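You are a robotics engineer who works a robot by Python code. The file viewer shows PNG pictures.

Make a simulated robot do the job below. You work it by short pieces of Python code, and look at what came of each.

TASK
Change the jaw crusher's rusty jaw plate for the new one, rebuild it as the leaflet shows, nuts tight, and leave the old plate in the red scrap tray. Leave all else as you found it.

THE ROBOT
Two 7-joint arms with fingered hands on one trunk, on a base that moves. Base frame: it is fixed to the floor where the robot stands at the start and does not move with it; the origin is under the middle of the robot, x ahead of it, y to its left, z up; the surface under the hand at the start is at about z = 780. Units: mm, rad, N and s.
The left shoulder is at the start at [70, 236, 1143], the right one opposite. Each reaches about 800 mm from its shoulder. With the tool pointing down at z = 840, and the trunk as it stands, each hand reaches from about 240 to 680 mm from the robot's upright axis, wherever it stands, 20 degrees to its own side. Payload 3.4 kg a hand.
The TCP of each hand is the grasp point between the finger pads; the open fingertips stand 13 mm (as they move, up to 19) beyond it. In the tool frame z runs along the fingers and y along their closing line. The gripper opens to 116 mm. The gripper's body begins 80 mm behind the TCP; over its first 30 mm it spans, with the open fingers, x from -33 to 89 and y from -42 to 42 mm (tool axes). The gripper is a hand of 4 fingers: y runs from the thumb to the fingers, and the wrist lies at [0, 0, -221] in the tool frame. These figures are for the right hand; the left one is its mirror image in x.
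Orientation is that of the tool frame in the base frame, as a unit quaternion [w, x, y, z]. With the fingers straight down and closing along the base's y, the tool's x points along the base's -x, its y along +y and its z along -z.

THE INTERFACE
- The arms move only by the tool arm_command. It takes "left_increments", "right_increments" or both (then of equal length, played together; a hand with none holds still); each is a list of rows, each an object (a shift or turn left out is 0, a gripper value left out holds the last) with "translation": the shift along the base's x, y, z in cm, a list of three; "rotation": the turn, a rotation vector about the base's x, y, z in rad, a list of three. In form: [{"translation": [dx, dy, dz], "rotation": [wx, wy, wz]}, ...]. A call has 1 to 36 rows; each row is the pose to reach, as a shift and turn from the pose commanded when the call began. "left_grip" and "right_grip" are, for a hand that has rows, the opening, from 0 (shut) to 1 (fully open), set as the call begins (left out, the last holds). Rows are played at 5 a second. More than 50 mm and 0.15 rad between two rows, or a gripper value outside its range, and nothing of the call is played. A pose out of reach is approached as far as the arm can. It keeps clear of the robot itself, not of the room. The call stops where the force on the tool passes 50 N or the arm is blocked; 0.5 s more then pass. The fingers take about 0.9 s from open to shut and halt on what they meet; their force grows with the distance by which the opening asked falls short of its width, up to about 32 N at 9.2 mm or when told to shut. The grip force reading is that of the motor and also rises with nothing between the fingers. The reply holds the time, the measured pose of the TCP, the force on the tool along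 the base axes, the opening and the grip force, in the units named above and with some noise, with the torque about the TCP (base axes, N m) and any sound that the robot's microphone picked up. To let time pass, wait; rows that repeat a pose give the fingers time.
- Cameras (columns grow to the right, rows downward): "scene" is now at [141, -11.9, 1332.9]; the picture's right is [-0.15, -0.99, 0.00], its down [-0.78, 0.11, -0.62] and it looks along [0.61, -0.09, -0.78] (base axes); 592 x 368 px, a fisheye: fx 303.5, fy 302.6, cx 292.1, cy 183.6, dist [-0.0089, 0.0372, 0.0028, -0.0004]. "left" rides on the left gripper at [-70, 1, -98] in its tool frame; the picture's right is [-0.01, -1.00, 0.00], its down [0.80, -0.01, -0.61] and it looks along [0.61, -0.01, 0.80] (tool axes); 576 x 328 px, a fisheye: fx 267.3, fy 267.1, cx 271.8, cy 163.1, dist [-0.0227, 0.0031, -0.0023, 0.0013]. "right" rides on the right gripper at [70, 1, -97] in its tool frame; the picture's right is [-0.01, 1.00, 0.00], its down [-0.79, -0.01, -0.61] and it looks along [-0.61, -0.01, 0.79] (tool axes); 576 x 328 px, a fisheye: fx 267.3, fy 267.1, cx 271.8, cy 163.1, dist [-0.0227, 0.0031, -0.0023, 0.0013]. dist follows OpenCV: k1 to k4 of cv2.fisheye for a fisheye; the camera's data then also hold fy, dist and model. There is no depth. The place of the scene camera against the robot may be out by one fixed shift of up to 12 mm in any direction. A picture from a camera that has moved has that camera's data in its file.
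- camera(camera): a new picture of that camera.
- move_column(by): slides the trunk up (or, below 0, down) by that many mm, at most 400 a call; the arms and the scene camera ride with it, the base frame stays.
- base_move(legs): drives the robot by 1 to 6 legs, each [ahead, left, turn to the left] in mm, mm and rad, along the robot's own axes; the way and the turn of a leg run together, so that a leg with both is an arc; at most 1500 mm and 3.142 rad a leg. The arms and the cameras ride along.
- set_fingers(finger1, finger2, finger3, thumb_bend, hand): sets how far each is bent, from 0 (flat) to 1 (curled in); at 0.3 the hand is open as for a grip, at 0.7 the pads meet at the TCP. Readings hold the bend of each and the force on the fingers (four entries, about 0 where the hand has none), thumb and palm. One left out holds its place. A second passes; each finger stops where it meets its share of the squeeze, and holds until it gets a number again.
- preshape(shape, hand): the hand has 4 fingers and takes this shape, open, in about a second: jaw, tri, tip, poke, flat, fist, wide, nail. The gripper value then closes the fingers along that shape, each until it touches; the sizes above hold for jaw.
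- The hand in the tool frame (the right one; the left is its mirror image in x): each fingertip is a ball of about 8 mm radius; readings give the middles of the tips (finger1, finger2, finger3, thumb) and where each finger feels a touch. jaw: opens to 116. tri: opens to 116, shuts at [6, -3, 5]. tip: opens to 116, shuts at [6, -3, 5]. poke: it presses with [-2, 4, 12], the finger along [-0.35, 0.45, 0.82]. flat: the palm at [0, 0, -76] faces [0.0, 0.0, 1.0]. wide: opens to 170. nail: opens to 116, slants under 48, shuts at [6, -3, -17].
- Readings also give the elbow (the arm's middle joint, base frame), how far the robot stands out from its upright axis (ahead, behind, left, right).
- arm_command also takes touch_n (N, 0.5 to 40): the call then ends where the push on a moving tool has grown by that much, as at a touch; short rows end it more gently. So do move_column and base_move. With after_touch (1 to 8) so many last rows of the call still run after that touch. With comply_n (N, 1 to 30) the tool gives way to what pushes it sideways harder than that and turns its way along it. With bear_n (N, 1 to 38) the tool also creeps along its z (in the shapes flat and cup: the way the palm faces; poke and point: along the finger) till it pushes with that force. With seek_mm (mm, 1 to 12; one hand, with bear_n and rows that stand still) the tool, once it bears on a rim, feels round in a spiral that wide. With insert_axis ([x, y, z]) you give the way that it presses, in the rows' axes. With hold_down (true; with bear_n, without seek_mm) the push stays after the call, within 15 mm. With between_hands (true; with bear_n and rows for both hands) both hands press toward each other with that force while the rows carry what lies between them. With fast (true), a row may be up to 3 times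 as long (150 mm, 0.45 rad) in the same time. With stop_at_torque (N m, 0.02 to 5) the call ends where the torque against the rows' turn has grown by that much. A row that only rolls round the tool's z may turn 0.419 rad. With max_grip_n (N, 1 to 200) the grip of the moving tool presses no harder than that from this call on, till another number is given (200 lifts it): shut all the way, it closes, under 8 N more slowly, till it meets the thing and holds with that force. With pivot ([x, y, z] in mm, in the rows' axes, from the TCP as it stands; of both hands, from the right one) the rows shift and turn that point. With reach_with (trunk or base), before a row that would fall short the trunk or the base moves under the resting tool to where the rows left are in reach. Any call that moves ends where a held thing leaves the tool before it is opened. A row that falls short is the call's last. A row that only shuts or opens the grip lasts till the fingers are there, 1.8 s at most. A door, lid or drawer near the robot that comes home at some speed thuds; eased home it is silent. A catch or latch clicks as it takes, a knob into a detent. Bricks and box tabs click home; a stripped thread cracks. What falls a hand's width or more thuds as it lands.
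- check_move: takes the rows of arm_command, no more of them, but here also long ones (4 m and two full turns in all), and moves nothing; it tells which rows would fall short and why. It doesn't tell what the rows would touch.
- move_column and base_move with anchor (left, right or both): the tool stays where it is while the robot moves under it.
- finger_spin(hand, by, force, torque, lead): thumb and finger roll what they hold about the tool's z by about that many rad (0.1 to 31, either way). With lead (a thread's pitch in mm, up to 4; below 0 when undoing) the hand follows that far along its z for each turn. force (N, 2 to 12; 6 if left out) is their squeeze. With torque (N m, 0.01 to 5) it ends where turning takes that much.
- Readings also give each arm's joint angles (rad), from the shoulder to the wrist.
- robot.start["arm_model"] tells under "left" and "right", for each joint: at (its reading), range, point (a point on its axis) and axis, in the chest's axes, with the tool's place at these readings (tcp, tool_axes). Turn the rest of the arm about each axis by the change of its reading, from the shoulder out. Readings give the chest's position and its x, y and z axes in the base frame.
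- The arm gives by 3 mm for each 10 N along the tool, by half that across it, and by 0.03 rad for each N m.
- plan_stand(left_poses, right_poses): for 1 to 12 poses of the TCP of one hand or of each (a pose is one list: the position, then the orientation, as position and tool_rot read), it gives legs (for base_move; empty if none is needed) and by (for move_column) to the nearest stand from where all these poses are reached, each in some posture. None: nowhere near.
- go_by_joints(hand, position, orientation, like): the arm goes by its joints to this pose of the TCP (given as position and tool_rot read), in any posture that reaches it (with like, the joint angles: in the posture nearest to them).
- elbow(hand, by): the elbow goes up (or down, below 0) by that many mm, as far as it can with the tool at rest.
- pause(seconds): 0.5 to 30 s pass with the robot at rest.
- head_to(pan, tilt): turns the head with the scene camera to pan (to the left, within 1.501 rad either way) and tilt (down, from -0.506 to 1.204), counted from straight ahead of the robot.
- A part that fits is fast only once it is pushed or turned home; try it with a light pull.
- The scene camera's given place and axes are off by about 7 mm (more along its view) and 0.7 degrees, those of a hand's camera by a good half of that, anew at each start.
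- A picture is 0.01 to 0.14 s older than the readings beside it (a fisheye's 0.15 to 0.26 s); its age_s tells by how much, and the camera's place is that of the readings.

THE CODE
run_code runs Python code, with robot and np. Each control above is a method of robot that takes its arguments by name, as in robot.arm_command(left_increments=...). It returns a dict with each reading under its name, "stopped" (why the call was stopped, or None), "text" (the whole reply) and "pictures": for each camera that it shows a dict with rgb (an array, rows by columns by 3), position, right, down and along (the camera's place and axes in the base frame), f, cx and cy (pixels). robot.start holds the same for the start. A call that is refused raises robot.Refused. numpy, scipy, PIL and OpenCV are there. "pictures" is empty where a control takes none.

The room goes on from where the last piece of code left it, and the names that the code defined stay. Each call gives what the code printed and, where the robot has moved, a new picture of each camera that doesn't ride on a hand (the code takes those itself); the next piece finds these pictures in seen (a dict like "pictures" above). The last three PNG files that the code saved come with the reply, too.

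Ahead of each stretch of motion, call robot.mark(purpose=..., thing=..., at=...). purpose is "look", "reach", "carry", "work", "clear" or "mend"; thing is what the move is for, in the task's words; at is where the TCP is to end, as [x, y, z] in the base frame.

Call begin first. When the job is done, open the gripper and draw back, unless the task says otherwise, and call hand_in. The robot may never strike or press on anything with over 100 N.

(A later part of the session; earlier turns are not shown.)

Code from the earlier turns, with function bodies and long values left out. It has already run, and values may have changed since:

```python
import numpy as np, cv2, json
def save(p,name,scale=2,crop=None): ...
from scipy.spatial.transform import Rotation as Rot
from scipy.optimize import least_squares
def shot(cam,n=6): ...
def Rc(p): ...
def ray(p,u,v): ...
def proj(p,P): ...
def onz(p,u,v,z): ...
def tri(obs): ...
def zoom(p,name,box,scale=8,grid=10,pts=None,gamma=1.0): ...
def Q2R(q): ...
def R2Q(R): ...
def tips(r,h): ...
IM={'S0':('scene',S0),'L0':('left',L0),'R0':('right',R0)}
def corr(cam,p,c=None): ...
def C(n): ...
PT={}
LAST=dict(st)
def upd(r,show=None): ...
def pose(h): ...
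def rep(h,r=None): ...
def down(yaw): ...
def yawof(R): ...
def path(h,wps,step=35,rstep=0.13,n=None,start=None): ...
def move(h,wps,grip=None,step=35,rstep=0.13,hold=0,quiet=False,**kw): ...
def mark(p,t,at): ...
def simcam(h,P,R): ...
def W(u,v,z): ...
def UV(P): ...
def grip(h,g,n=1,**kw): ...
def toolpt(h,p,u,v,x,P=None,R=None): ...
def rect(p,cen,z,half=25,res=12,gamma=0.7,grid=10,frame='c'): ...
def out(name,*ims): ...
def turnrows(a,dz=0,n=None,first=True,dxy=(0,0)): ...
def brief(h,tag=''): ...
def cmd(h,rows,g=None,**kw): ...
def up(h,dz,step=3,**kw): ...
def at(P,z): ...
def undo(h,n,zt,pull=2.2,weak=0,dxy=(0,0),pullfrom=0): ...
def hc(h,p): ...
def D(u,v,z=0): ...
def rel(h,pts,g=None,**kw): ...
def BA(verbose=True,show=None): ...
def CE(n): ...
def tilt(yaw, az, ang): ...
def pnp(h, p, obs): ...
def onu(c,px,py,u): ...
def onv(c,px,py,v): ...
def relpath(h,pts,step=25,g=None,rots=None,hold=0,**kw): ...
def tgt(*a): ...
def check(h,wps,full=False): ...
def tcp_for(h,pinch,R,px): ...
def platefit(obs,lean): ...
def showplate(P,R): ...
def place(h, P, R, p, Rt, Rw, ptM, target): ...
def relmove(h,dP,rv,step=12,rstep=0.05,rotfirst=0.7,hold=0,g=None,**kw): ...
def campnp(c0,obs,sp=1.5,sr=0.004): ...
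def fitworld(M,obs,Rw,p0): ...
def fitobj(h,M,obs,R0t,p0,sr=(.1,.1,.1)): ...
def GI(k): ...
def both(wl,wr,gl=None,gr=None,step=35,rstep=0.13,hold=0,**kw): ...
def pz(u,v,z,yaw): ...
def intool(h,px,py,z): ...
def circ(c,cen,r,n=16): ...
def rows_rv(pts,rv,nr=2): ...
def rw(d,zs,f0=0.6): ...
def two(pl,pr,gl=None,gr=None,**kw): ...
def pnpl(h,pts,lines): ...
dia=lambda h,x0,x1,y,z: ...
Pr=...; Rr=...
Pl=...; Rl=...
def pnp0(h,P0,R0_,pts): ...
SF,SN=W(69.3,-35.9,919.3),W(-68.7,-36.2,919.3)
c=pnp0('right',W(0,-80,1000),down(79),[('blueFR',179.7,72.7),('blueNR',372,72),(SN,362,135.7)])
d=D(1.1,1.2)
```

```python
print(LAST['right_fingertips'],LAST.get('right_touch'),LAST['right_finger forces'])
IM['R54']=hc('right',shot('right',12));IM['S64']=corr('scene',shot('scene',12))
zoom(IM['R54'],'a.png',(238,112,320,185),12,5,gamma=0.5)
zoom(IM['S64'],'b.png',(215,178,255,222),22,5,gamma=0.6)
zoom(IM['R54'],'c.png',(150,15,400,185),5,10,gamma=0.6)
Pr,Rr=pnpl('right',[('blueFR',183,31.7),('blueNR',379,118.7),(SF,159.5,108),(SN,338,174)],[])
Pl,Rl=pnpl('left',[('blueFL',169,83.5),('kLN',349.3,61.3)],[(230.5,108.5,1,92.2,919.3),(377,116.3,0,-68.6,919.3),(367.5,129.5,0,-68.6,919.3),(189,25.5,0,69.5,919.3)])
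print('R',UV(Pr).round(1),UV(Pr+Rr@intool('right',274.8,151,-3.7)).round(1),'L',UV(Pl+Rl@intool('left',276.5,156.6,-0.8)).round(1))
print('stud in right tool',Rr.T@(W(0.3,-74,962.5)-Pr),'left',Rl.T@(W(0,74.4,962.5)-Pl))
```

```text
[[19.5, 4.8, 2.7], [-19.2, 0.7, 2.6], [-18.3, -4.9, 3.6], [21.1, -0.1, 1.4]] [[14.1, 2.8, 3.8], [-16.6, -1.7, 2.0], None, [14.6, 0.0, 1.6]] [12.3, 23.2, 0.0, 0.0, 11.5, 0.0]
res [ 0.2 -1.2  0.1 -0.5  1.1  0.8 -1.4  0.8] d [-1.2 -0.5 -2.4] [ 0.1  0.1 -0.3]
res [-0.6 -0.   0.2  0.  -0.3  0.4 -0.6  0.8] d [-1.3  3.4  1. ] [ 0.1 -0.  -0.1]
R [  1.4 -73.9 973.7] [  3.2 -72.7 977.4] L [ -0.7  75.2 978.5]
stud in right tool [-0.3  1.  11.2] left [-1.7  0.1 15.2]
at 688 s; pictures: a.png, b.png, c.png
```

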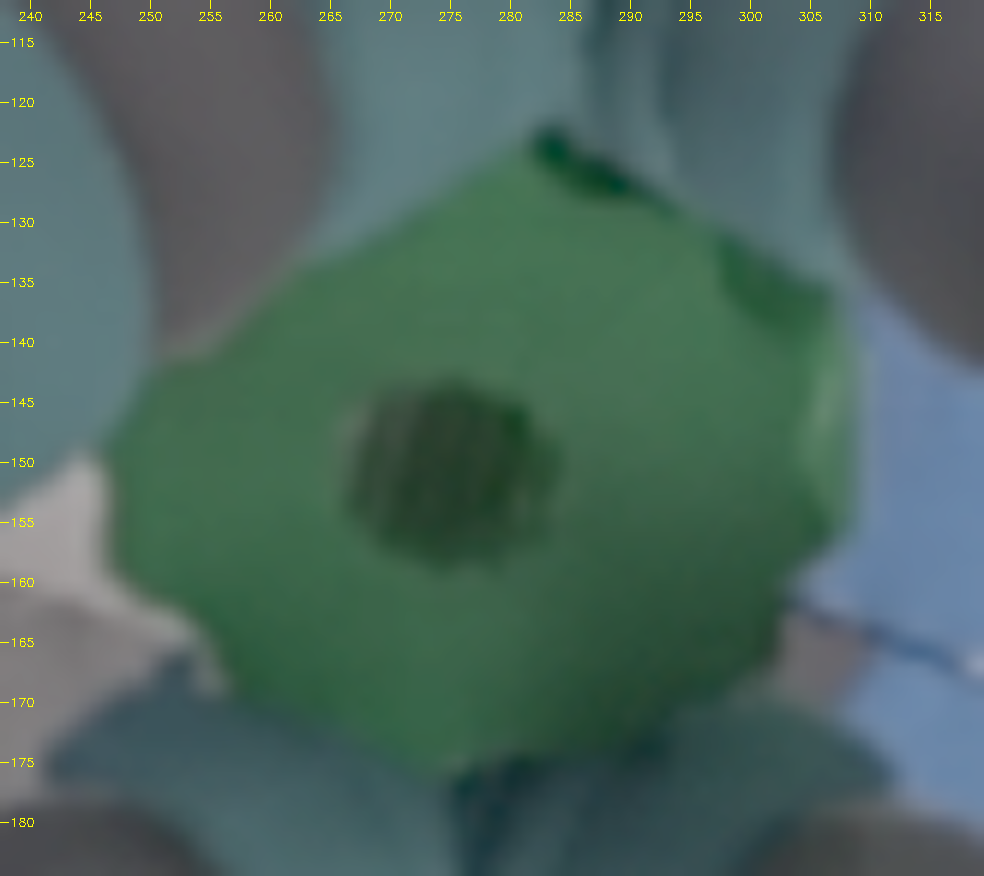

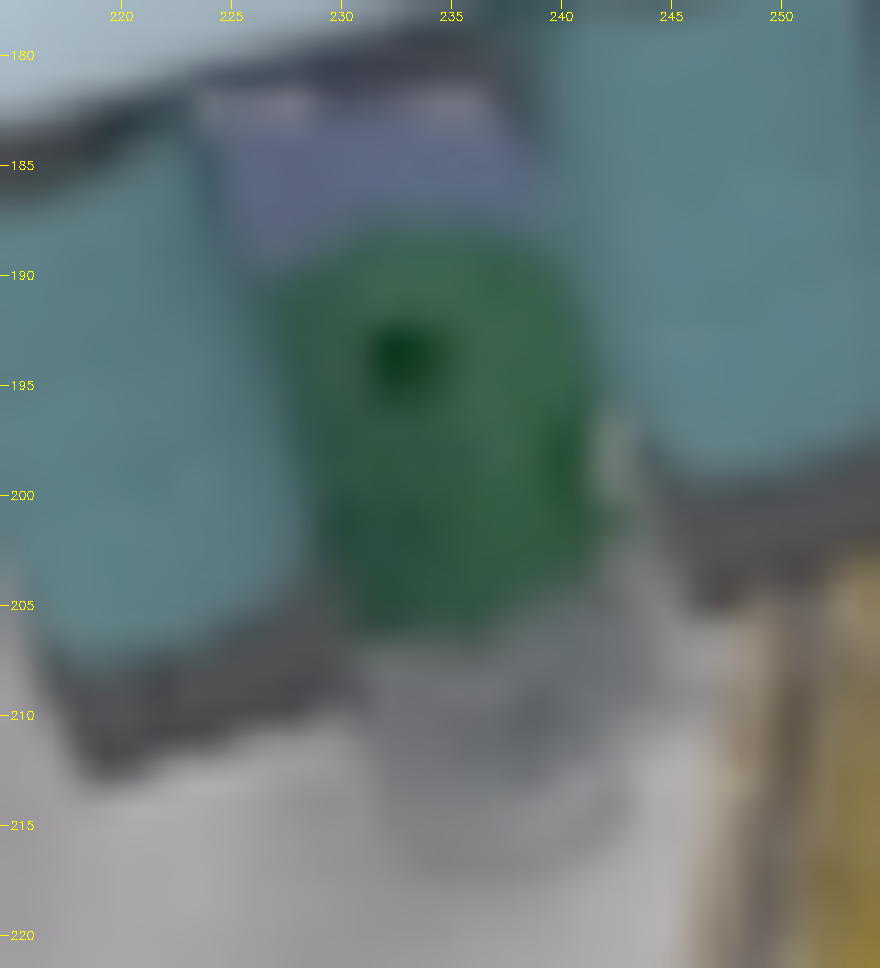

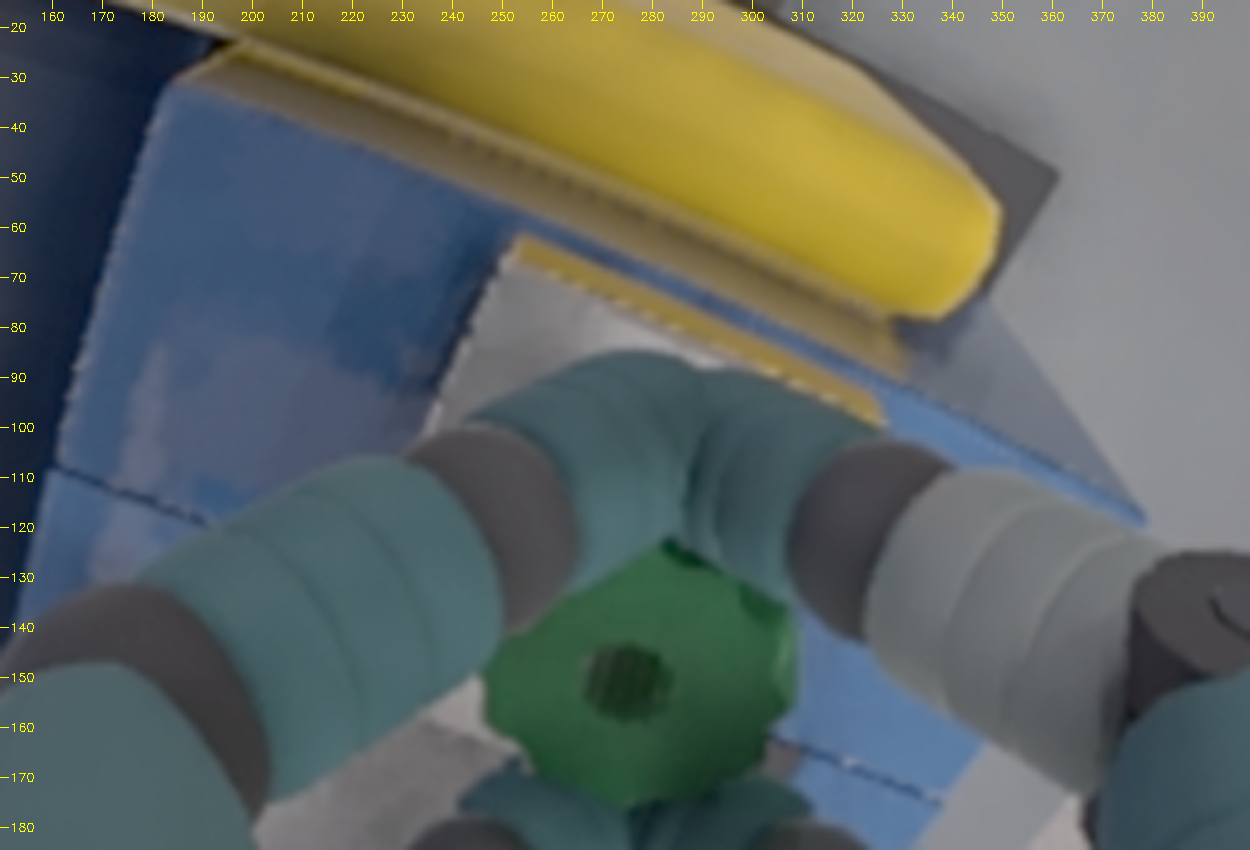

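```python
mark('work','right green nut',W(0.3,-74,961))
PR,RR=pose('right');d=RR@np.array([0,2.6,0]);d[2]=0
r=rel('right',[d*f for f in (0.25,0.5,0.75,1,1,1)],bear_n=3)
print(r['right_fingertips'],r.get('right_touch'))
IM['R55']=hc('right',shot('right',8))
zoom(IM['R55'],'a.png',(238,112,320,185),10,5,gamma=0.5)
zoom(IM['R55'],'c.png',(150,15,400,185),4,10,gamma=0.6)
```

```text
t 689.5 None [401.   57.5 972. ] yaw 105.0 F [0.9, 2.2, 1.5] T [0.02, 0.02, -0.01] gap 0.0 [0.0, 18.7, 0.0, 0.0, 0.1, 0.1]
[[18.9, 5.8, 2.7], [-19.2, 0.7, 2.6], [-19.3, -5.9, 4.9], [21.1, -0.1, 1.4]] [None, [-16.5, -2.0, 2.1], None, None]
at 690 s; pictures: scene, a.png, c.png
```

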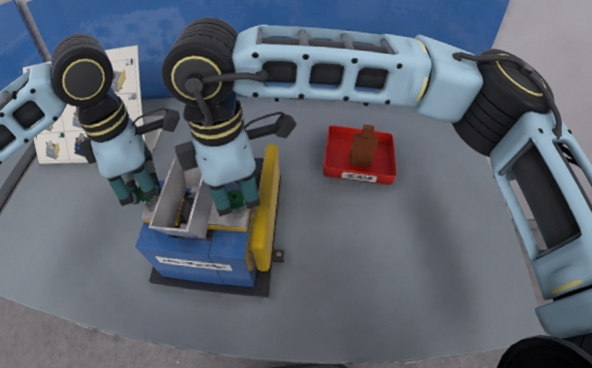

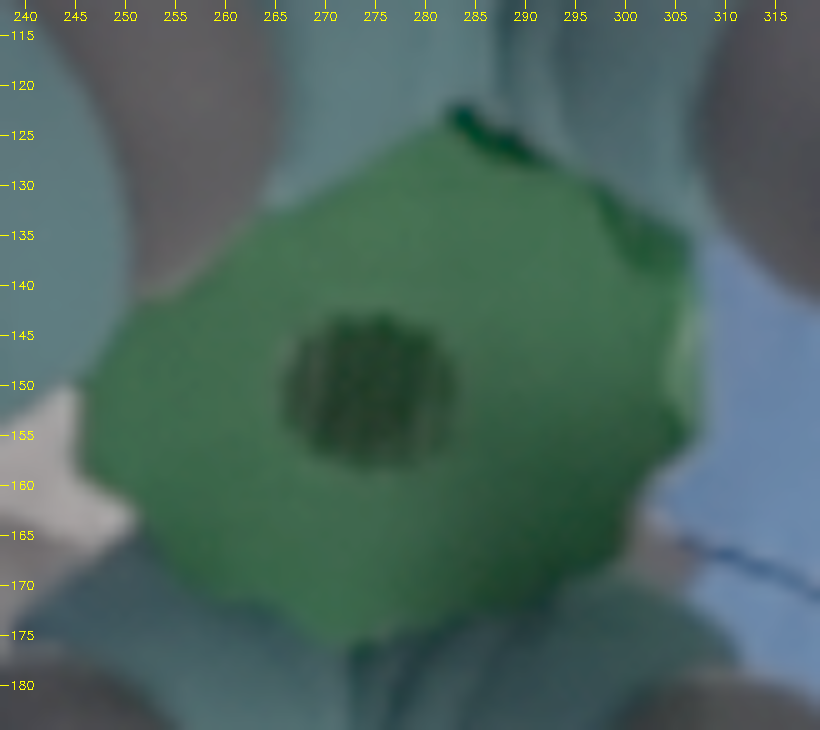

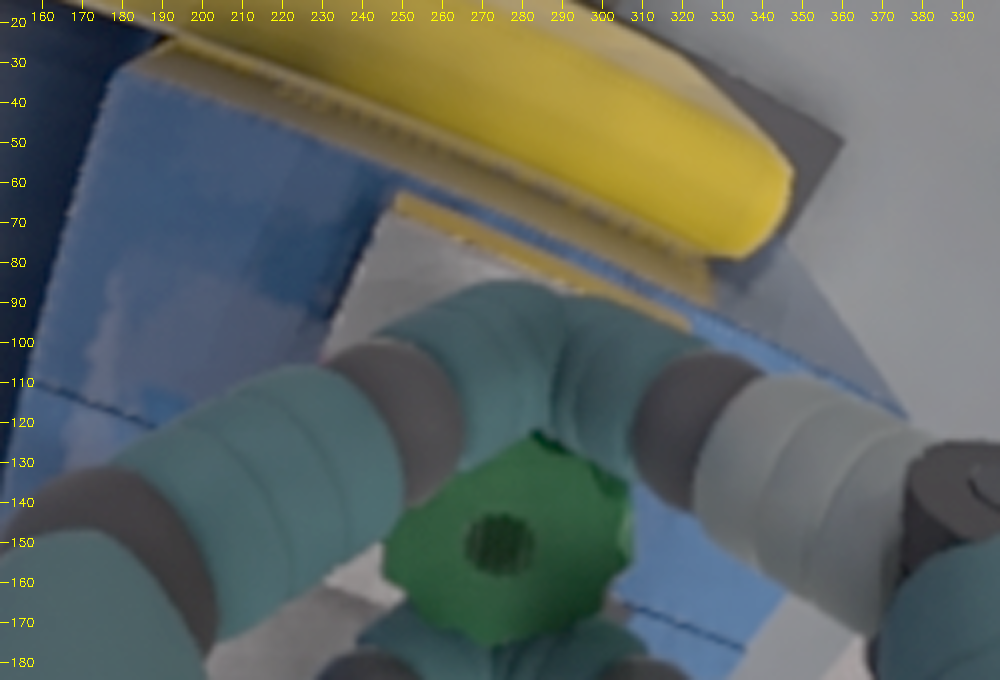

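```python
Pr,Rr=pnpl('right',[('blueFR',177.7,32.3),(SF,154,109)],[(376,118.5,1,-91.3,919.3),(336,176.5,1,-36.2,919.3)]);print(UV(Pr),Rr.T@(W(0.3,-74,962.5)-Pr))
d=np.array([0.2,0.7,0])
r=rel('right',[d*f for f in (0.5,1)]+[d]*8,bear_n=4)
print(r['right_fingertips'],r.get('right_touch'),r.get('right_mean force'))
IM['R56']=hc('right',shot('right',8))
zoom(IM['R56'],'a.png',(238,112,320,185),10,5,gamma=0.5)
zoom(IM['R56'],'c.png',(130,15,400,200),4,10,gamma=0.6)
```

```text
res [-0.9 -1.5  1.6  0.5 -1.  -0. ] d [-0.8 -1.4 -0. ] [-0.1  0.2 -0.2]
[ -1.5 -74.9 972. ] [ 0.1 -2.1  9.5]
 t 691.7 None [401.   57.6 963. ] yaw 105.0 F [-1.7, 1.3, 3.5] T [0.02, 0.02, 0.02] gap 0.0 [11.4, 18.6, 0.0, 0.0, 12.3, 0.0]
[[18.9, 5.7, 4.1], [-19.2, 0.7, 2.6], [-19.5, -7.3, 5.0], [21.1, 0.1, 1.4]] [[13.5, 3.0, 3.2], [-14.6, -1.3, 2.5], None, [14.9, 1.5, 2.5]] [0.46, 1.07, 0.33]
at 692 s; pictures: scene, a.png, c.png
```

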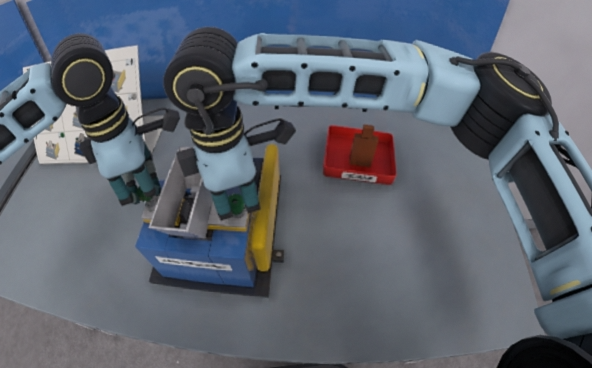

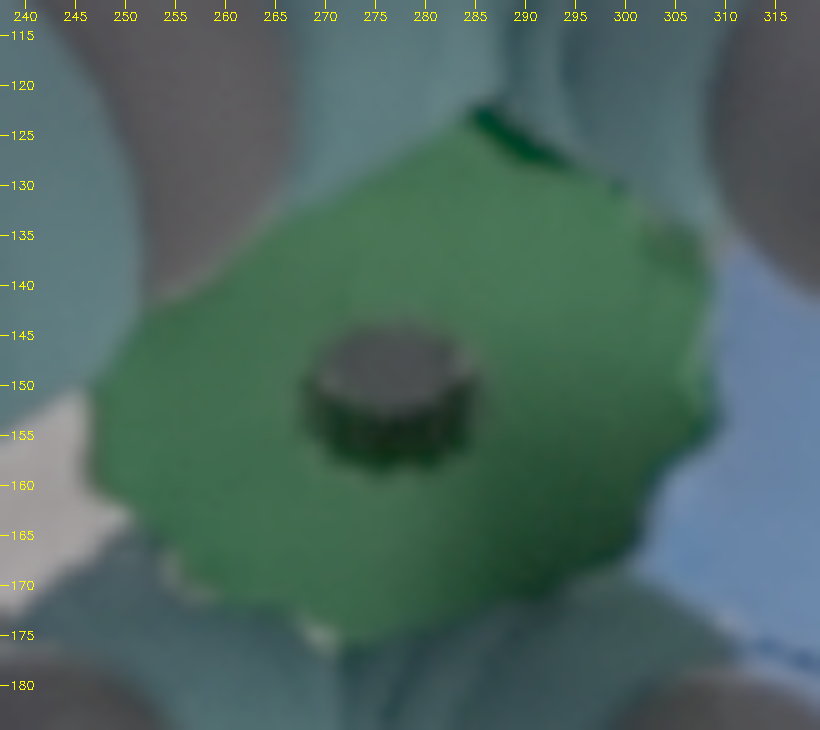

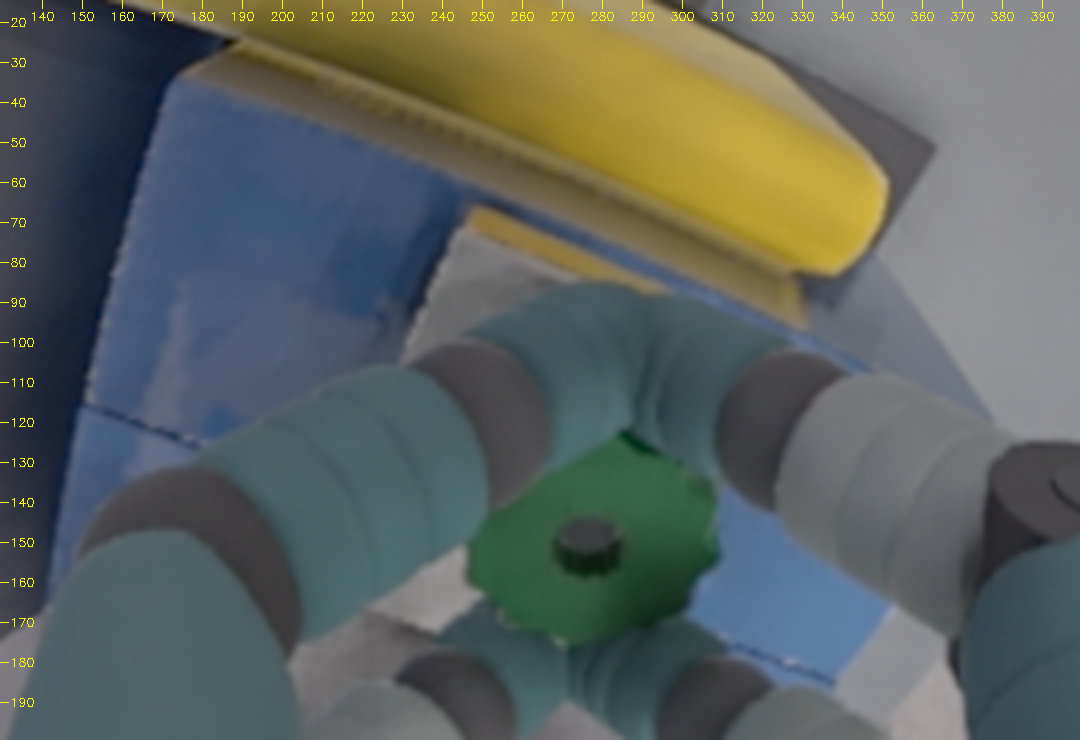

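```python
mark('work','left green nut',W(0,74.4,964))
d=D(0.7,-0.8)
r=rel('left',[d*0.5,d,d,d,d,d],bear_n=3)
if pose('left')[0][2]>974:
    r=cmd('left',[{'translation':[0,0,0]}]*2,bear_n=4,seek_mm=2);rep('left',r)
elif pose('left')[0][2]>965:
    r=rel('left',[[0,0,0]]*8,bear_n=4)
IM['L76']=hc('left',shot('left',8))
zoom(IM['L76'],'a.png',(236,117,318,190),10,5,gamma=0.5)
zoom(IM['L76'],'c.png',(130,0,430,200),4,10,gamma=0.6)
```

```text
t 693.4 None [429.7 199.9 976.4] yaw -74.7 F [-0.4, 1.0, 2.6] T [0.03, 0.02, -0.02] gap 0.0 [9.4, 8.8, 10.3, 0.0, 7.6, 0.1]
left t 701.8 stop stopped in row 2 (left hand): it sank and bears again, or is held from two sides; the commanded pose is now the measured one pos [429.5 204.1 963.2] yaw -74.7 z [0.004, 0.009, -1.0] F [0.5, 1.2, -0.7] T [0.03, 0.01, -0.03] gap 0.0 gf 7.3 [11.2, 9.4, 11.6, 0.0, 8.4, 0.0] q [1.649, 0.963, -1.501, 1.995, 1.658, -1.681, 1.304]
   > left joints allow a turn about the tool's z of: [4.189, -1.571]
   > the left tool went since the first touch: [-0.4, 3.0, -13.5]
   > stopped in row 2 (left hand): it sank and bears again, or is held from two sides; the commanded pose is now the measured one
at 702 s; pictures: scene, a.png, c.png
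```

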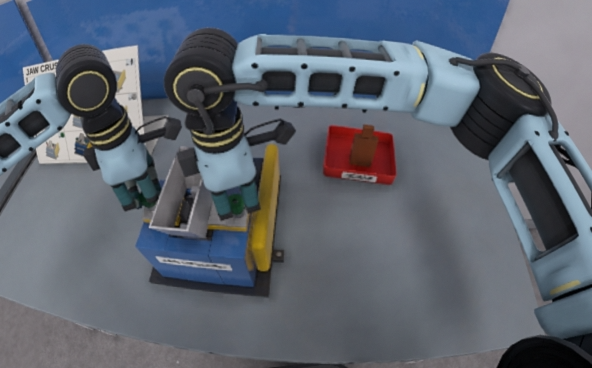

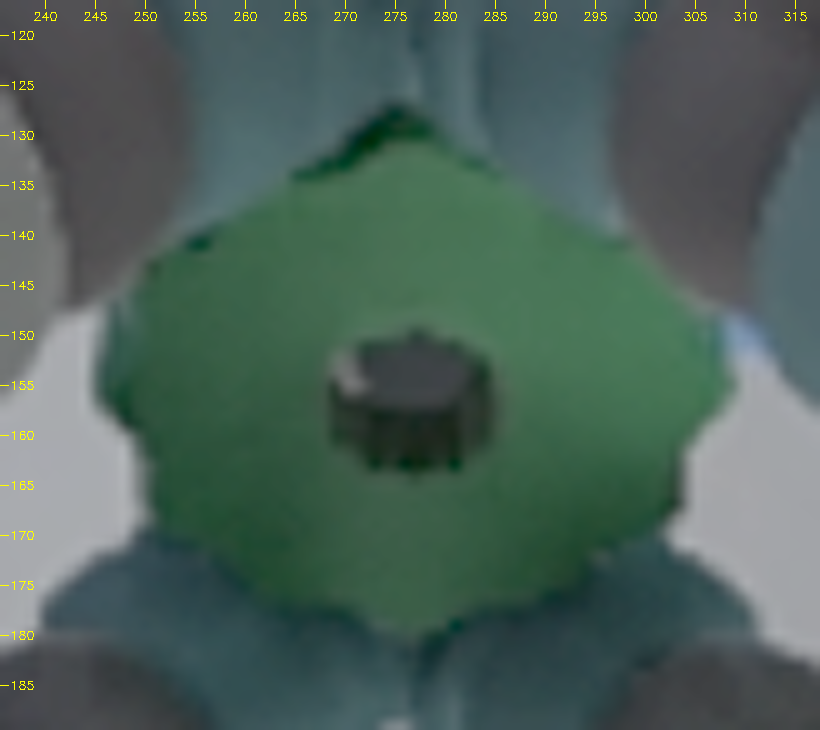

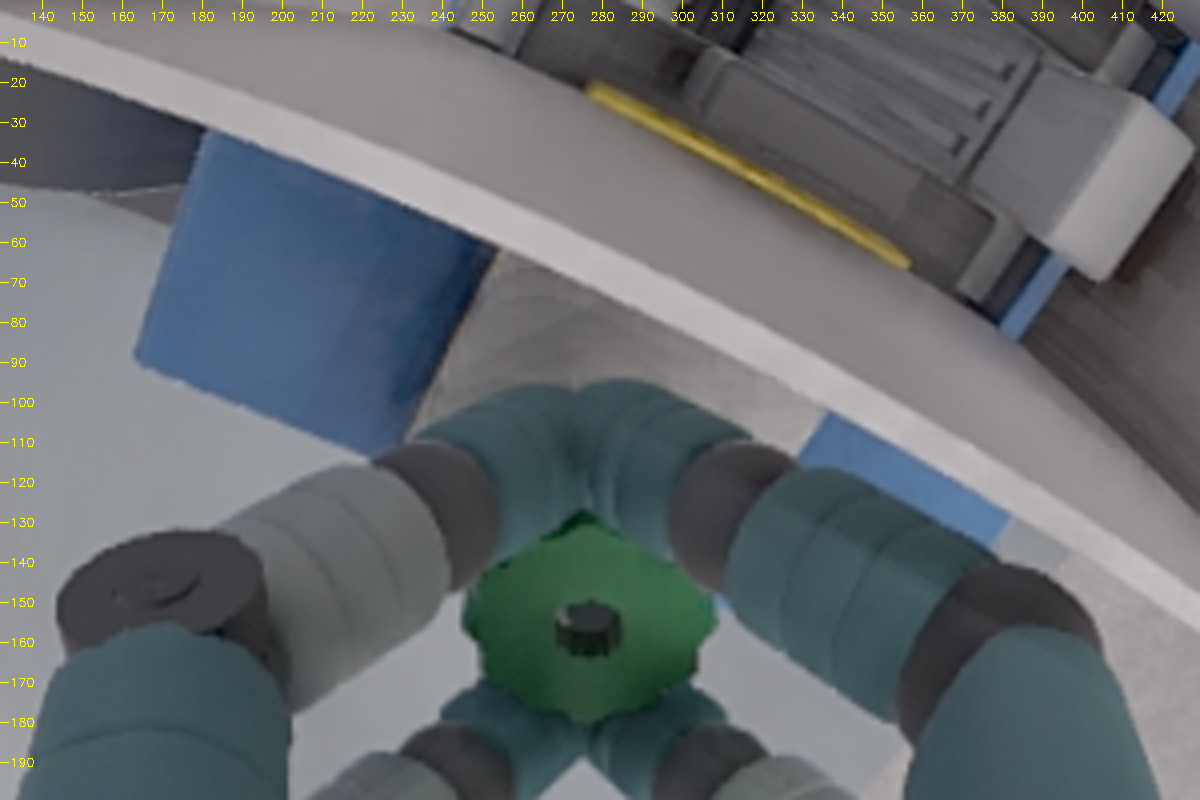

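```python
mark('work','green nuts',W(0.3,-74,958))
Y0={'left':-101,'right':79};DONE={'left':0.,'right':0.}
def stroke(hs,push=0.9,g=0,mg=10,tq=0.25,dxy=None):
    a={};y0={}
    for h in hs:
        y0[h]=yawof(pose(h)[1]);a[h+'_increments']=turnrows(np.radians(Y0[h]-26-y0[h]),-push,n=3);a[h+'_grip']=g
    r=upd(robot.arm_command(**a,max_grip_n=mg,stop_at_torque=tq))
    for h in hs:
        DONE[h]+=y0[h]-yawof(pose(h)[1]);brief(h,'%s %d'%(h[0],DONE[h]))
    return r
def back(hs,up_=0.72,dxy={},dz={}):
    a={}
    for h in hs:
        a[h+'_increments']=turnrows(np.radians(Y0[h]+26-yawof(pose(h)[1])),up_+dz.get(h,0),n=3,dxy=dxy.get(h,(0,0)));a[h+'_grip']=0.13
    r=upd(robot.arm_command(**a))
    for h in hs:
        if r['stopped'] or max(r[h+'_finger forces'])>1.5: brief(h,'  back '+h[0])
    return r
H2=['left','right']
r=stroke(H2,push=1.0)
if not r['stopped']:
    r=back(H2,dz={'left':-0.5})
IM['R57']=hc('right',shot('right',6));IM['L77']=hc('left',shot('left',6))
zoom(IM['R57'],'a.png',(220,90,340,210),7,10,gamma=0.5);zoom(IM['L77'],'b.png',(216,95,336,215),7,10,gamma=0.5)
brief('left');brief('right')
```

```text
l 52 t 703.3 None [429.9 204.1 962.7] yaw -127.2 F [-0.2, -1.4, 2.5] T [0.03, -0.04, 0.06] gap 0.0 [15.8, 11.8, 13.2, 0.0, 10.1, 0.0]
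r 52 t 703.3 None [403.3  57.6 961.1] yaw 52.8 F [3.0, 4.8, 2.1] T [0.04, 0.01, 0.05] gap 0.0 [10.2, 20.7, 0.0, 0.0, 11.3, 0.0]
 t 706.3 None [431.  202.4 961.9] yaw -74.9 F [0.2, 1.0, 0.5] T [-0.07, 0.03, -0.03] gap 15.5 [0.0, 0.1, 0.0, 0.0, 0.9, 0.0]
 t 706.3 None [401.7  57.2 961.7] yaw 105.3 F [-0.6, -0.7, 0.1] T [0.01, 0.0, -0.04] gap 15.3 [0.0, 0.0, 0.2, 0.0, 0.0, 0.1]
at 706 s; pictures: scene, a.png, b.png
```

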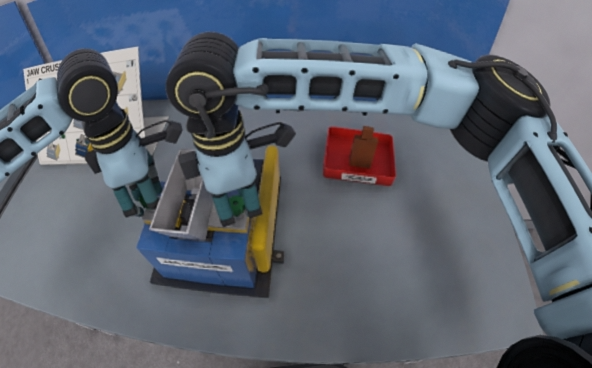

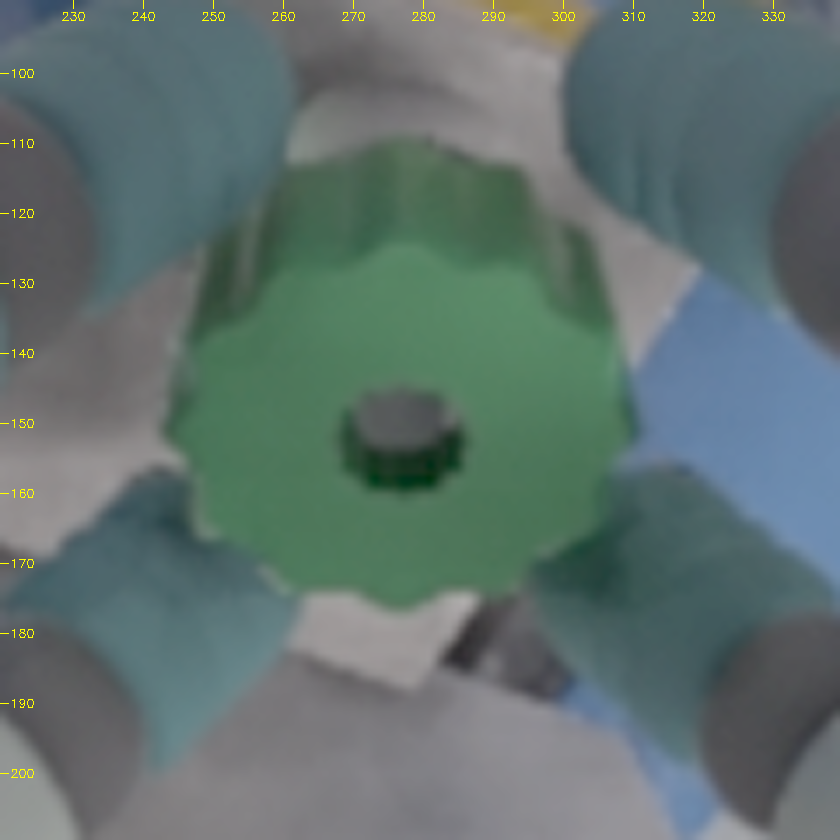

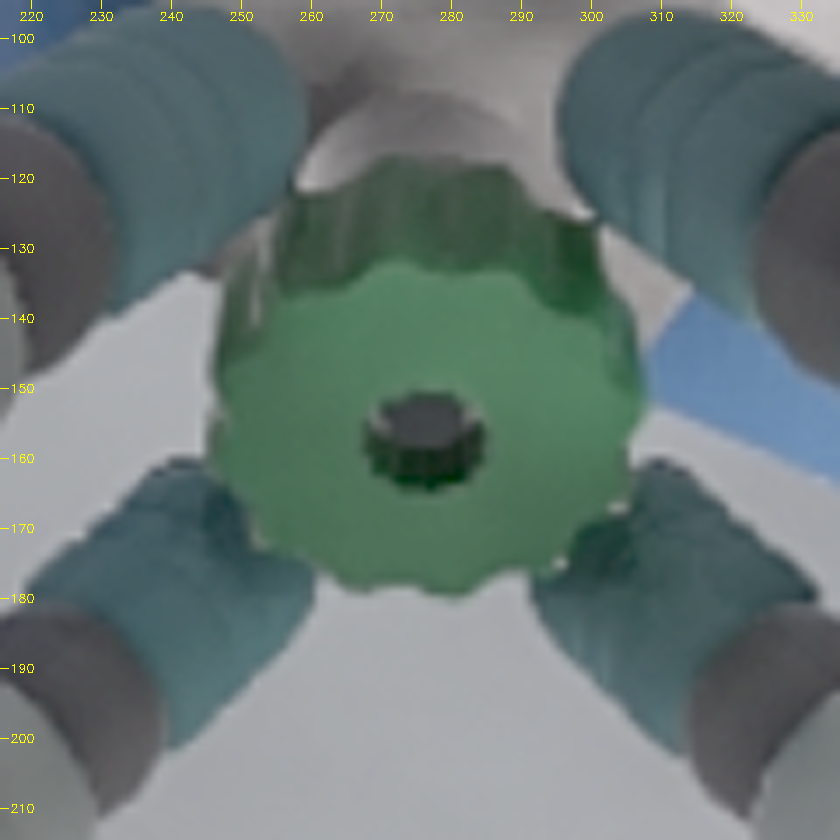

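```python
def back(hs,up_=0.72,dxy={},dz={}):
    a={}
    for h in hs:
        a[h+'_increments']=turnrows(np.radians(Y0[h]+26-yawof(pose(h)[1])),up_+dz.get(h,0),n=3,dxy=dxy.get(h,(0,0)));a[h+'_grip']=0.13
    r=upd(robot.arm_command(**a,max_grip_n=30))
    for h in hs:
        if r['stopped'] or max(r[h+'_finger forces'])>1.5: brief(h,'  back '+h[0])
    return r
for i in range(6):
    r=stroke(H2,push=0.9,g=0.01,mg=9)
    if r['stopped']: break
    r=back(H2,dxy={'right':(1.0,0.5)} if i==0 else {})
    if r['stopped']: break
IM['R58']=hc('right',shot('right',6));IM['L78']=hc('left',shot('left',6))
zoom(IM['R58'],'a.png',(220,90,340,210),7,10,gamma=0.5);zoom(IM['L78'],'b.png',(216,95,336,215),7,10,gamma=0.5)
brief('left');brief('right')
```

```text
l 104 t 708.2 None [430.1 202.1 961.2] yaw -126.9 F [-0.2, -1.3, 1.7] T [-0.04, -0.01, 0.02] gap 0.2 [10.6, 8.5, 9.0, 0.0, 8.3, 0.0]
r 104 t 708.2 None [401.2  56.3 960.1] yaw 52.7 F [2.0, 2.8, -0.9] T [0.05, -0.03, 0.01] gap 2.7 [8.4, 7.1, 11.6, 0.0, 5.5, 0.0]
l 156 t 712.5 None [430.4 202.  959.8] yaw -127.4 F [-0.9, -2.7, 0.0] T [0.02, -0.01, 0.05] gap 0.0 [9.9, 8.6, 9.1, 0.0, 7.8, 0.0]
r 157 t 712.5 None [402.5  57.4 959.2] yaw 52.7 F [1.3, 1.2, -0.2] T [-0.05, -0.01, 0.0] gap 3.4 [9.7, 7.0, 9.5, 0.0, 5.9, 0.1]
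l 209 t 716.7 None [430.6 201.9 959.8] yaw -126.9 F [0.4, -1.2, 0.0] T [-0.02, -0.01, 0.05] gap 0.0 [9.7, 9.0, 9.1, 0.1, 8.8, 0.0]
r 208 t 716.7 None [402.3  58.5 959.3] yaw 53.5 F [-1.6, -0.5, 0.1] T [-0.01, -0.01, 0.07] gap 0.0 [10.4, 5.5, 8.6, 0.0, 3.9, 0.0]
l 260 t 720.6 None [430.8 201.6 960.6] yaw -126.9 F [0.7, -0.5, -0.4] T [0.02, -0.01, 0.04] gap 0.1 [7.9, 7.9, 7.3, 0.1, 6.7, 0.1]
r 260 t 720.6 None [402.7  57.8 959.9] yaw 53.1 F [-2.8, 0.5, 0.8] T [0.05, 0.0, 0.0] gap 0.3 [14.0, 8.4, 10.2, 0.1, 6.0, 0.0]
l 312 t 724.3 None [429.9 202.4 959.7] yaw -126.6 F [1.2, 1.7, 1.0] T [0.05, -0.02, 0.03] gap 0.0 [7.4, 10.8, 11.8, 0.1, 8.2, 0.0]
r 312 t 724.3 None [401.6  57.9 959.2] yaw 52.7 F [-2.4, -0.3, -0.4] T [0.01, 0.03, 0.01] gap 1.6 [12.1, 7.4, 8.0, 0.0, 6.1, 0.0]
  back r t 726.4 None [402.9  58.  958.3] yaw 104.9 F [0.4, -1.1, 0.8] T [0.06, 0.04, -0.05] gap 15.5 [0.1, 0.1, 1.6, 0.0, 0.0, 0.0]
l 364 t 728.0 None [431.6 202.  959.8] yaw -126.9 F [-0.5, -1.2, 0.2] T [0.0, -0.01, 0.03] gap 0.0 [8.9, 10.2, 10.5, 0.0, 8.8, 0.0]
r 363 t 728.0 None [402.6  58.2 960.2] yaw 53.5 F [-0.2, 0.8, 0.2] T [0.04, 0.01, 0.01] gap 0.8 [9.0, 6.5, 9.1, 0.0, 4.9, 0.0]
 t 730.1 None [432.  202.2 960.1] yaw -74.9 F [0.5, 0.7, -0.8] T [0.0, -0.02, -0.02] gap 14.4 [0.0, 0.0, 0.1, 0.1, 0.4, 0.0]
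 t 730.1 None [402.6  57.1 959.6] yaw 104.8 F [0.5, -1.2, 0.7] T [0.01, 0.01, -0.05] gap 15.6 [0.1, 0.0, 1.0, 0.0, 0.1, 0.1]
at 730 s; pictures: scene, a.png, b.png
```

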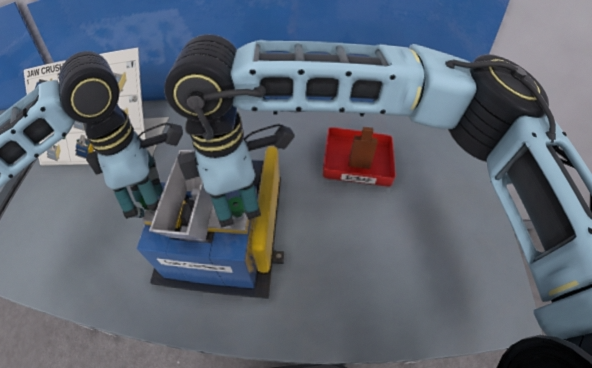

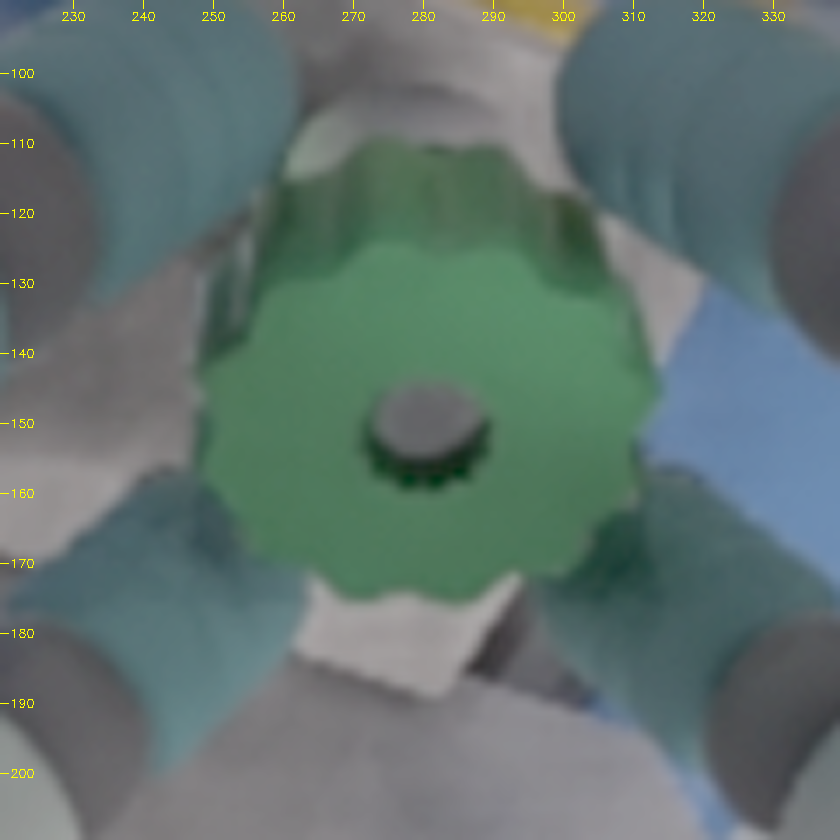

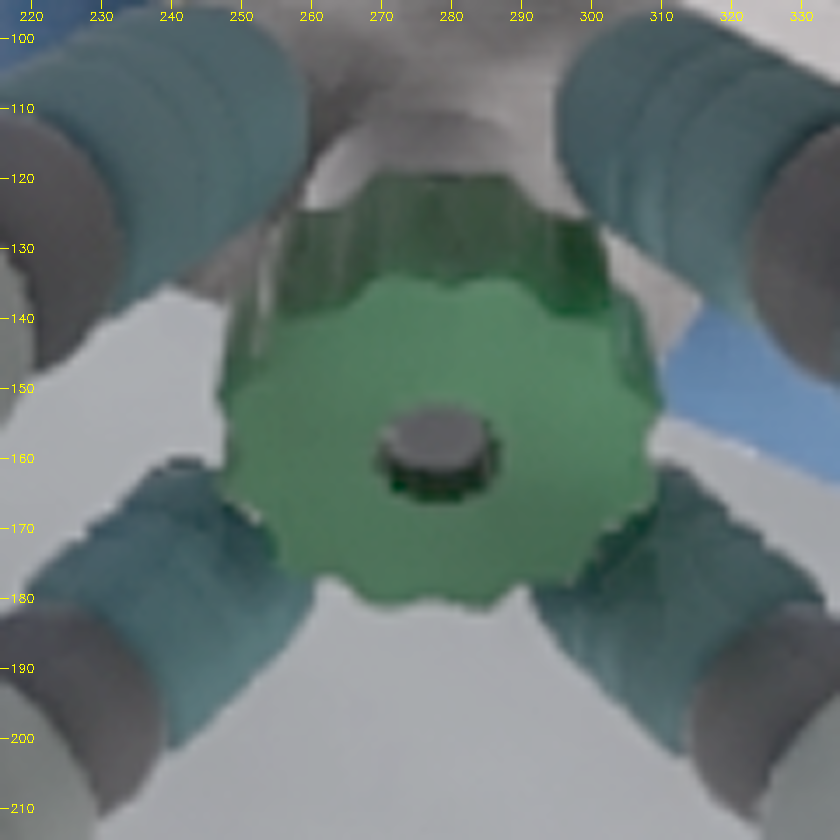

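```python
for i in range(13):
    r=stroke(H2,push=0.5,g=0.01,mg=9)
    if r['stopped']: break
    r=back(H2,up_=0.32)
    if r['stopped']: break
IM['R59']=hc('right',shot('right',6));IM['L79']=hc('left',shot('left',6))
zoom(IM['R59'],'a.png',(220,90,340,210),7,10,gamma=0.5);zoom(IM['L79'],'b.png',(216,95,336,215),7,10,gamma=0.5)
brief('left');brief('right')
```

```text
l 416 t 732.4 None [431.8 201.7 959.5] yaw -127.0 F [-1.2, -1.8, -1.3] T [0.01, -0.01, 0.06] gap 0.0 [7.6, 8.4, 8.4, 0.1, 7.4, 0.0]
r 415 t 732.4 None [403.5  56.8 959.1] yaw 53.2 F [1.9, -1.1, -1.0] T [0.0, -0.02, 0.04] gap 0.1 [7.8, 6.7, 7.8, 0.0, 6.8, 0.0]
l 467 t 737.1 None [431.3 201.7 958.9] yaw -126.8 F [0.9, -0.8, 1.0] T [0.0, -0.03, 0.05] gap 0.2 [8.6, 10.7, 10.7, 0.0, 8.4, 0.0]
r 467 t 737.1 None [402.6  57.1 958.4] yaw 53.1 F [1.9, -0.4, 1.5] T [-0.04, 0.04, 0.05] gap 0.1 [9.1, 7.4, 7.9, 0.0, 10.4, 0.0]
l 519 t 741.9 None [431.  202.8 960.6] yaw -126.8 F [-1.3, -1.1, 0.2] T [-0.01, -0.02, 0.01] gap 0.0 [9.1, 8.8, 11.0, 0.0, 8.3, 0.0]
r 518 t 741.9 None [402.7  57.2 957.1] yaw 53.1 F [3.1, 1.7, 0.0] T [0.0, 0.01, 0.04] gap 0.0 [6.8, 8.7, 8.6, 0.0, 7.8, 0.0]
l 571 t 745.8 None [431.1 202.7 960.4] yaw -126.9 F [-0.1, -1.0, -0.3] T [0.01, 0.0, 0.03] gap 0.0 [8.3, 9.9, 9.9, 0.0, 7.9, 0.1]
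r 570 t 745.8 None [402.9  57.6 958. ] yaw 53.0 F [0.0, 0.7, -0.1] T [-0.01, 0.02, 0.03] gap 1.5 [10.9, 7.3, 9.3, 0.0, 6.4, 0.1]
l 622 t 750.3 None [430.5 202.5 958.1] yaw -127.1 F [0.7, -2.0, -0.4] T [0.02, -0.02, 0.02] gap 0.0 [8.9, 10.6, 9.1, 0.0, 9.0, 0.1]
r 622 t 750.3 None [401.7  58.  958.4] yaw 53.0 F [-0.2, 2.3, -0.2] T [-0.01, 0.0, 0.0] gap 2.5 [11.6, 7.0, 10.0, 0.1, 5.4, 0.0]
l 674 t 755.1 None [431.1 203.  958.9] yaw -126.5 F [-0.2, -1.1, -0.2] T [0.03, -0.02, 0.0] gap 0.2 [8.2, 9.5, 9.3, 0.0, 8.3, 0.0]
r 674 t 755.1 None [403.   56.6 957.1] yaw 53.5 F [0.8, -0.1, -0.8] T [0.0, 0.03, 0.03] gap 0.0 [8.6, 5.8, 7.4, 0.1, 9.2, 0.1]
l 726 t 759.0 None [430.4 202.3 959.6] yaw -126.9 F [1.5, -0.5, 0.9] T [0.0, -0.02, 0.0] gap 0.4 [8.8, 9.7, 8.9, 0.0, 8.9, 0.0]
r 725 t 759.0 None [402.   58.8 957.6] yaw 53.0 F [-2.9, 0.9, 0.7] T [0.09, -0.02, 0.06] gap 3.2 [10.6, 8.3, 12.0, 0.1, 5.2, 0.0]
l 777 t 763.3 None [431.2 202.2 958.6] yaw -127.0 F [-0.5, -0.4, 0.6] T [0.01, -0.02, 0.02] gap 0.0 [5.9, 8.9, 7.8, 0.0, 7.6, 0.1]
r 777 t 763.3 None [404.3  58.  959.3] yaw 53.1 F [0.8, -1.3, -0.1] T [-0.02, -0.03, 0.03] gap 0.1 [11.3, 8.4, 11.0, 0.0, 8.6, 0.1]
l 829 t 767.2 None [430.9 203.1 957.9] yaw -126.7 F [0.4, -0.8, 1.2] T [0.01, 0.02, 0.02] gap 0.0 [8.5, 7.8, 10.0, 0.1, 6.7, 0.0]
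r 829 t 767.2 None [402.8  57.4 957.2] yaw 53.2 F [0.9, 0.7, -0.1] T [0.03, 0.02, 0.01] gap 0.2 [14.0, 7.0, 12.3, 0.0, 6.7, 0.1]
l 881 t 771.5 None [430.3 202.1 958.1] yaw -127.1 F [-0.1, 2.1, -0.4] T [0.04, -0.01, 0.04] gap 0.2 [8.4, 9.3, 10.1, 0.0, 8.6, 0.0]
r 881 t 771.5 None [402.1  58.4 956.3] yaw 53.0 F [-0.3, 2.4, -0.1] T [-0.01, 0.03, 0.03] gap 1.7 [11.9, 5.6, 10.4, 0.1, 4.4, 0.1]
l 933 t 775.4 None [430.2 202.  956.7] yaw -126.9 F [0.5, 3.0, -0.2] T [0.03, -0.05, 0.0] gap 0.0 [6.3, 9.6, 9.8, 0.0, 7.1, 0.0]
r 933 t 775.4 None [403.   57.1 957.8] yaw 53.2 F [1.1, -0.6, 0.2] T [-0.02, 0.0, 0.04] gap 0.3 [7.4, 6.8, 8.4, 0.0, 8.0, 0.1]
l 985 t 779.3 None [429.7 202.  957.3] yaw -127.0 F [0.8, 0.1, -0.4] T [0.04, -0.02, 0.03] gap 0.0 [6.5, 8.1, 8.5, 0.0, 5.8, 0.0]
r 984 t 779.3 None [403.2  59.6 956.1] yaw 53.1 F [-1.4, 1.5, -0.2] T [-0.02, 0.01, 0.03] gap 0.7 [10.9, 8.1, 9.8, 0.0, 5.8, 0.0]
l 1036 t 783.2 None [431.  202.2 958.5] yaw -126.7 F [1.4, 0.8, 0.2] T [0.05, -0.01, 0.05] gap 0.0 [7.5, 9.9, 11.1, 0.1, 7.5, 0.0]
r 1036 t 783.2 None [402.   58.1 957.1] yaw 53.3 F [1.4, 2.3, 0.8] T [0.0, 0.0, 0.01] gap 0.6 [10.1, 7.3, 10.1, 0.0, 7.6, 0.1]
 t 785.3 None [430.4 202.2 958.3] yaw -75.2 F [0.7, 1.6, 0.9] T [-0.04, -0.02, -0.04] gap 16.2 [0.0, 0.1, 0.0, 0.0, 1.0, 0.0]
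 t 785.3 None [402.9  56.4 957.5] yaw 104.5 F [0.7, -1.2, 0.6] T [0.06, 0.03, -0.05] gap 14.1 [0.1, 0.0, 1.3, 0.0, 0.0, 0.0]
at 785 s; pictures: scene, a.png, b.png
```

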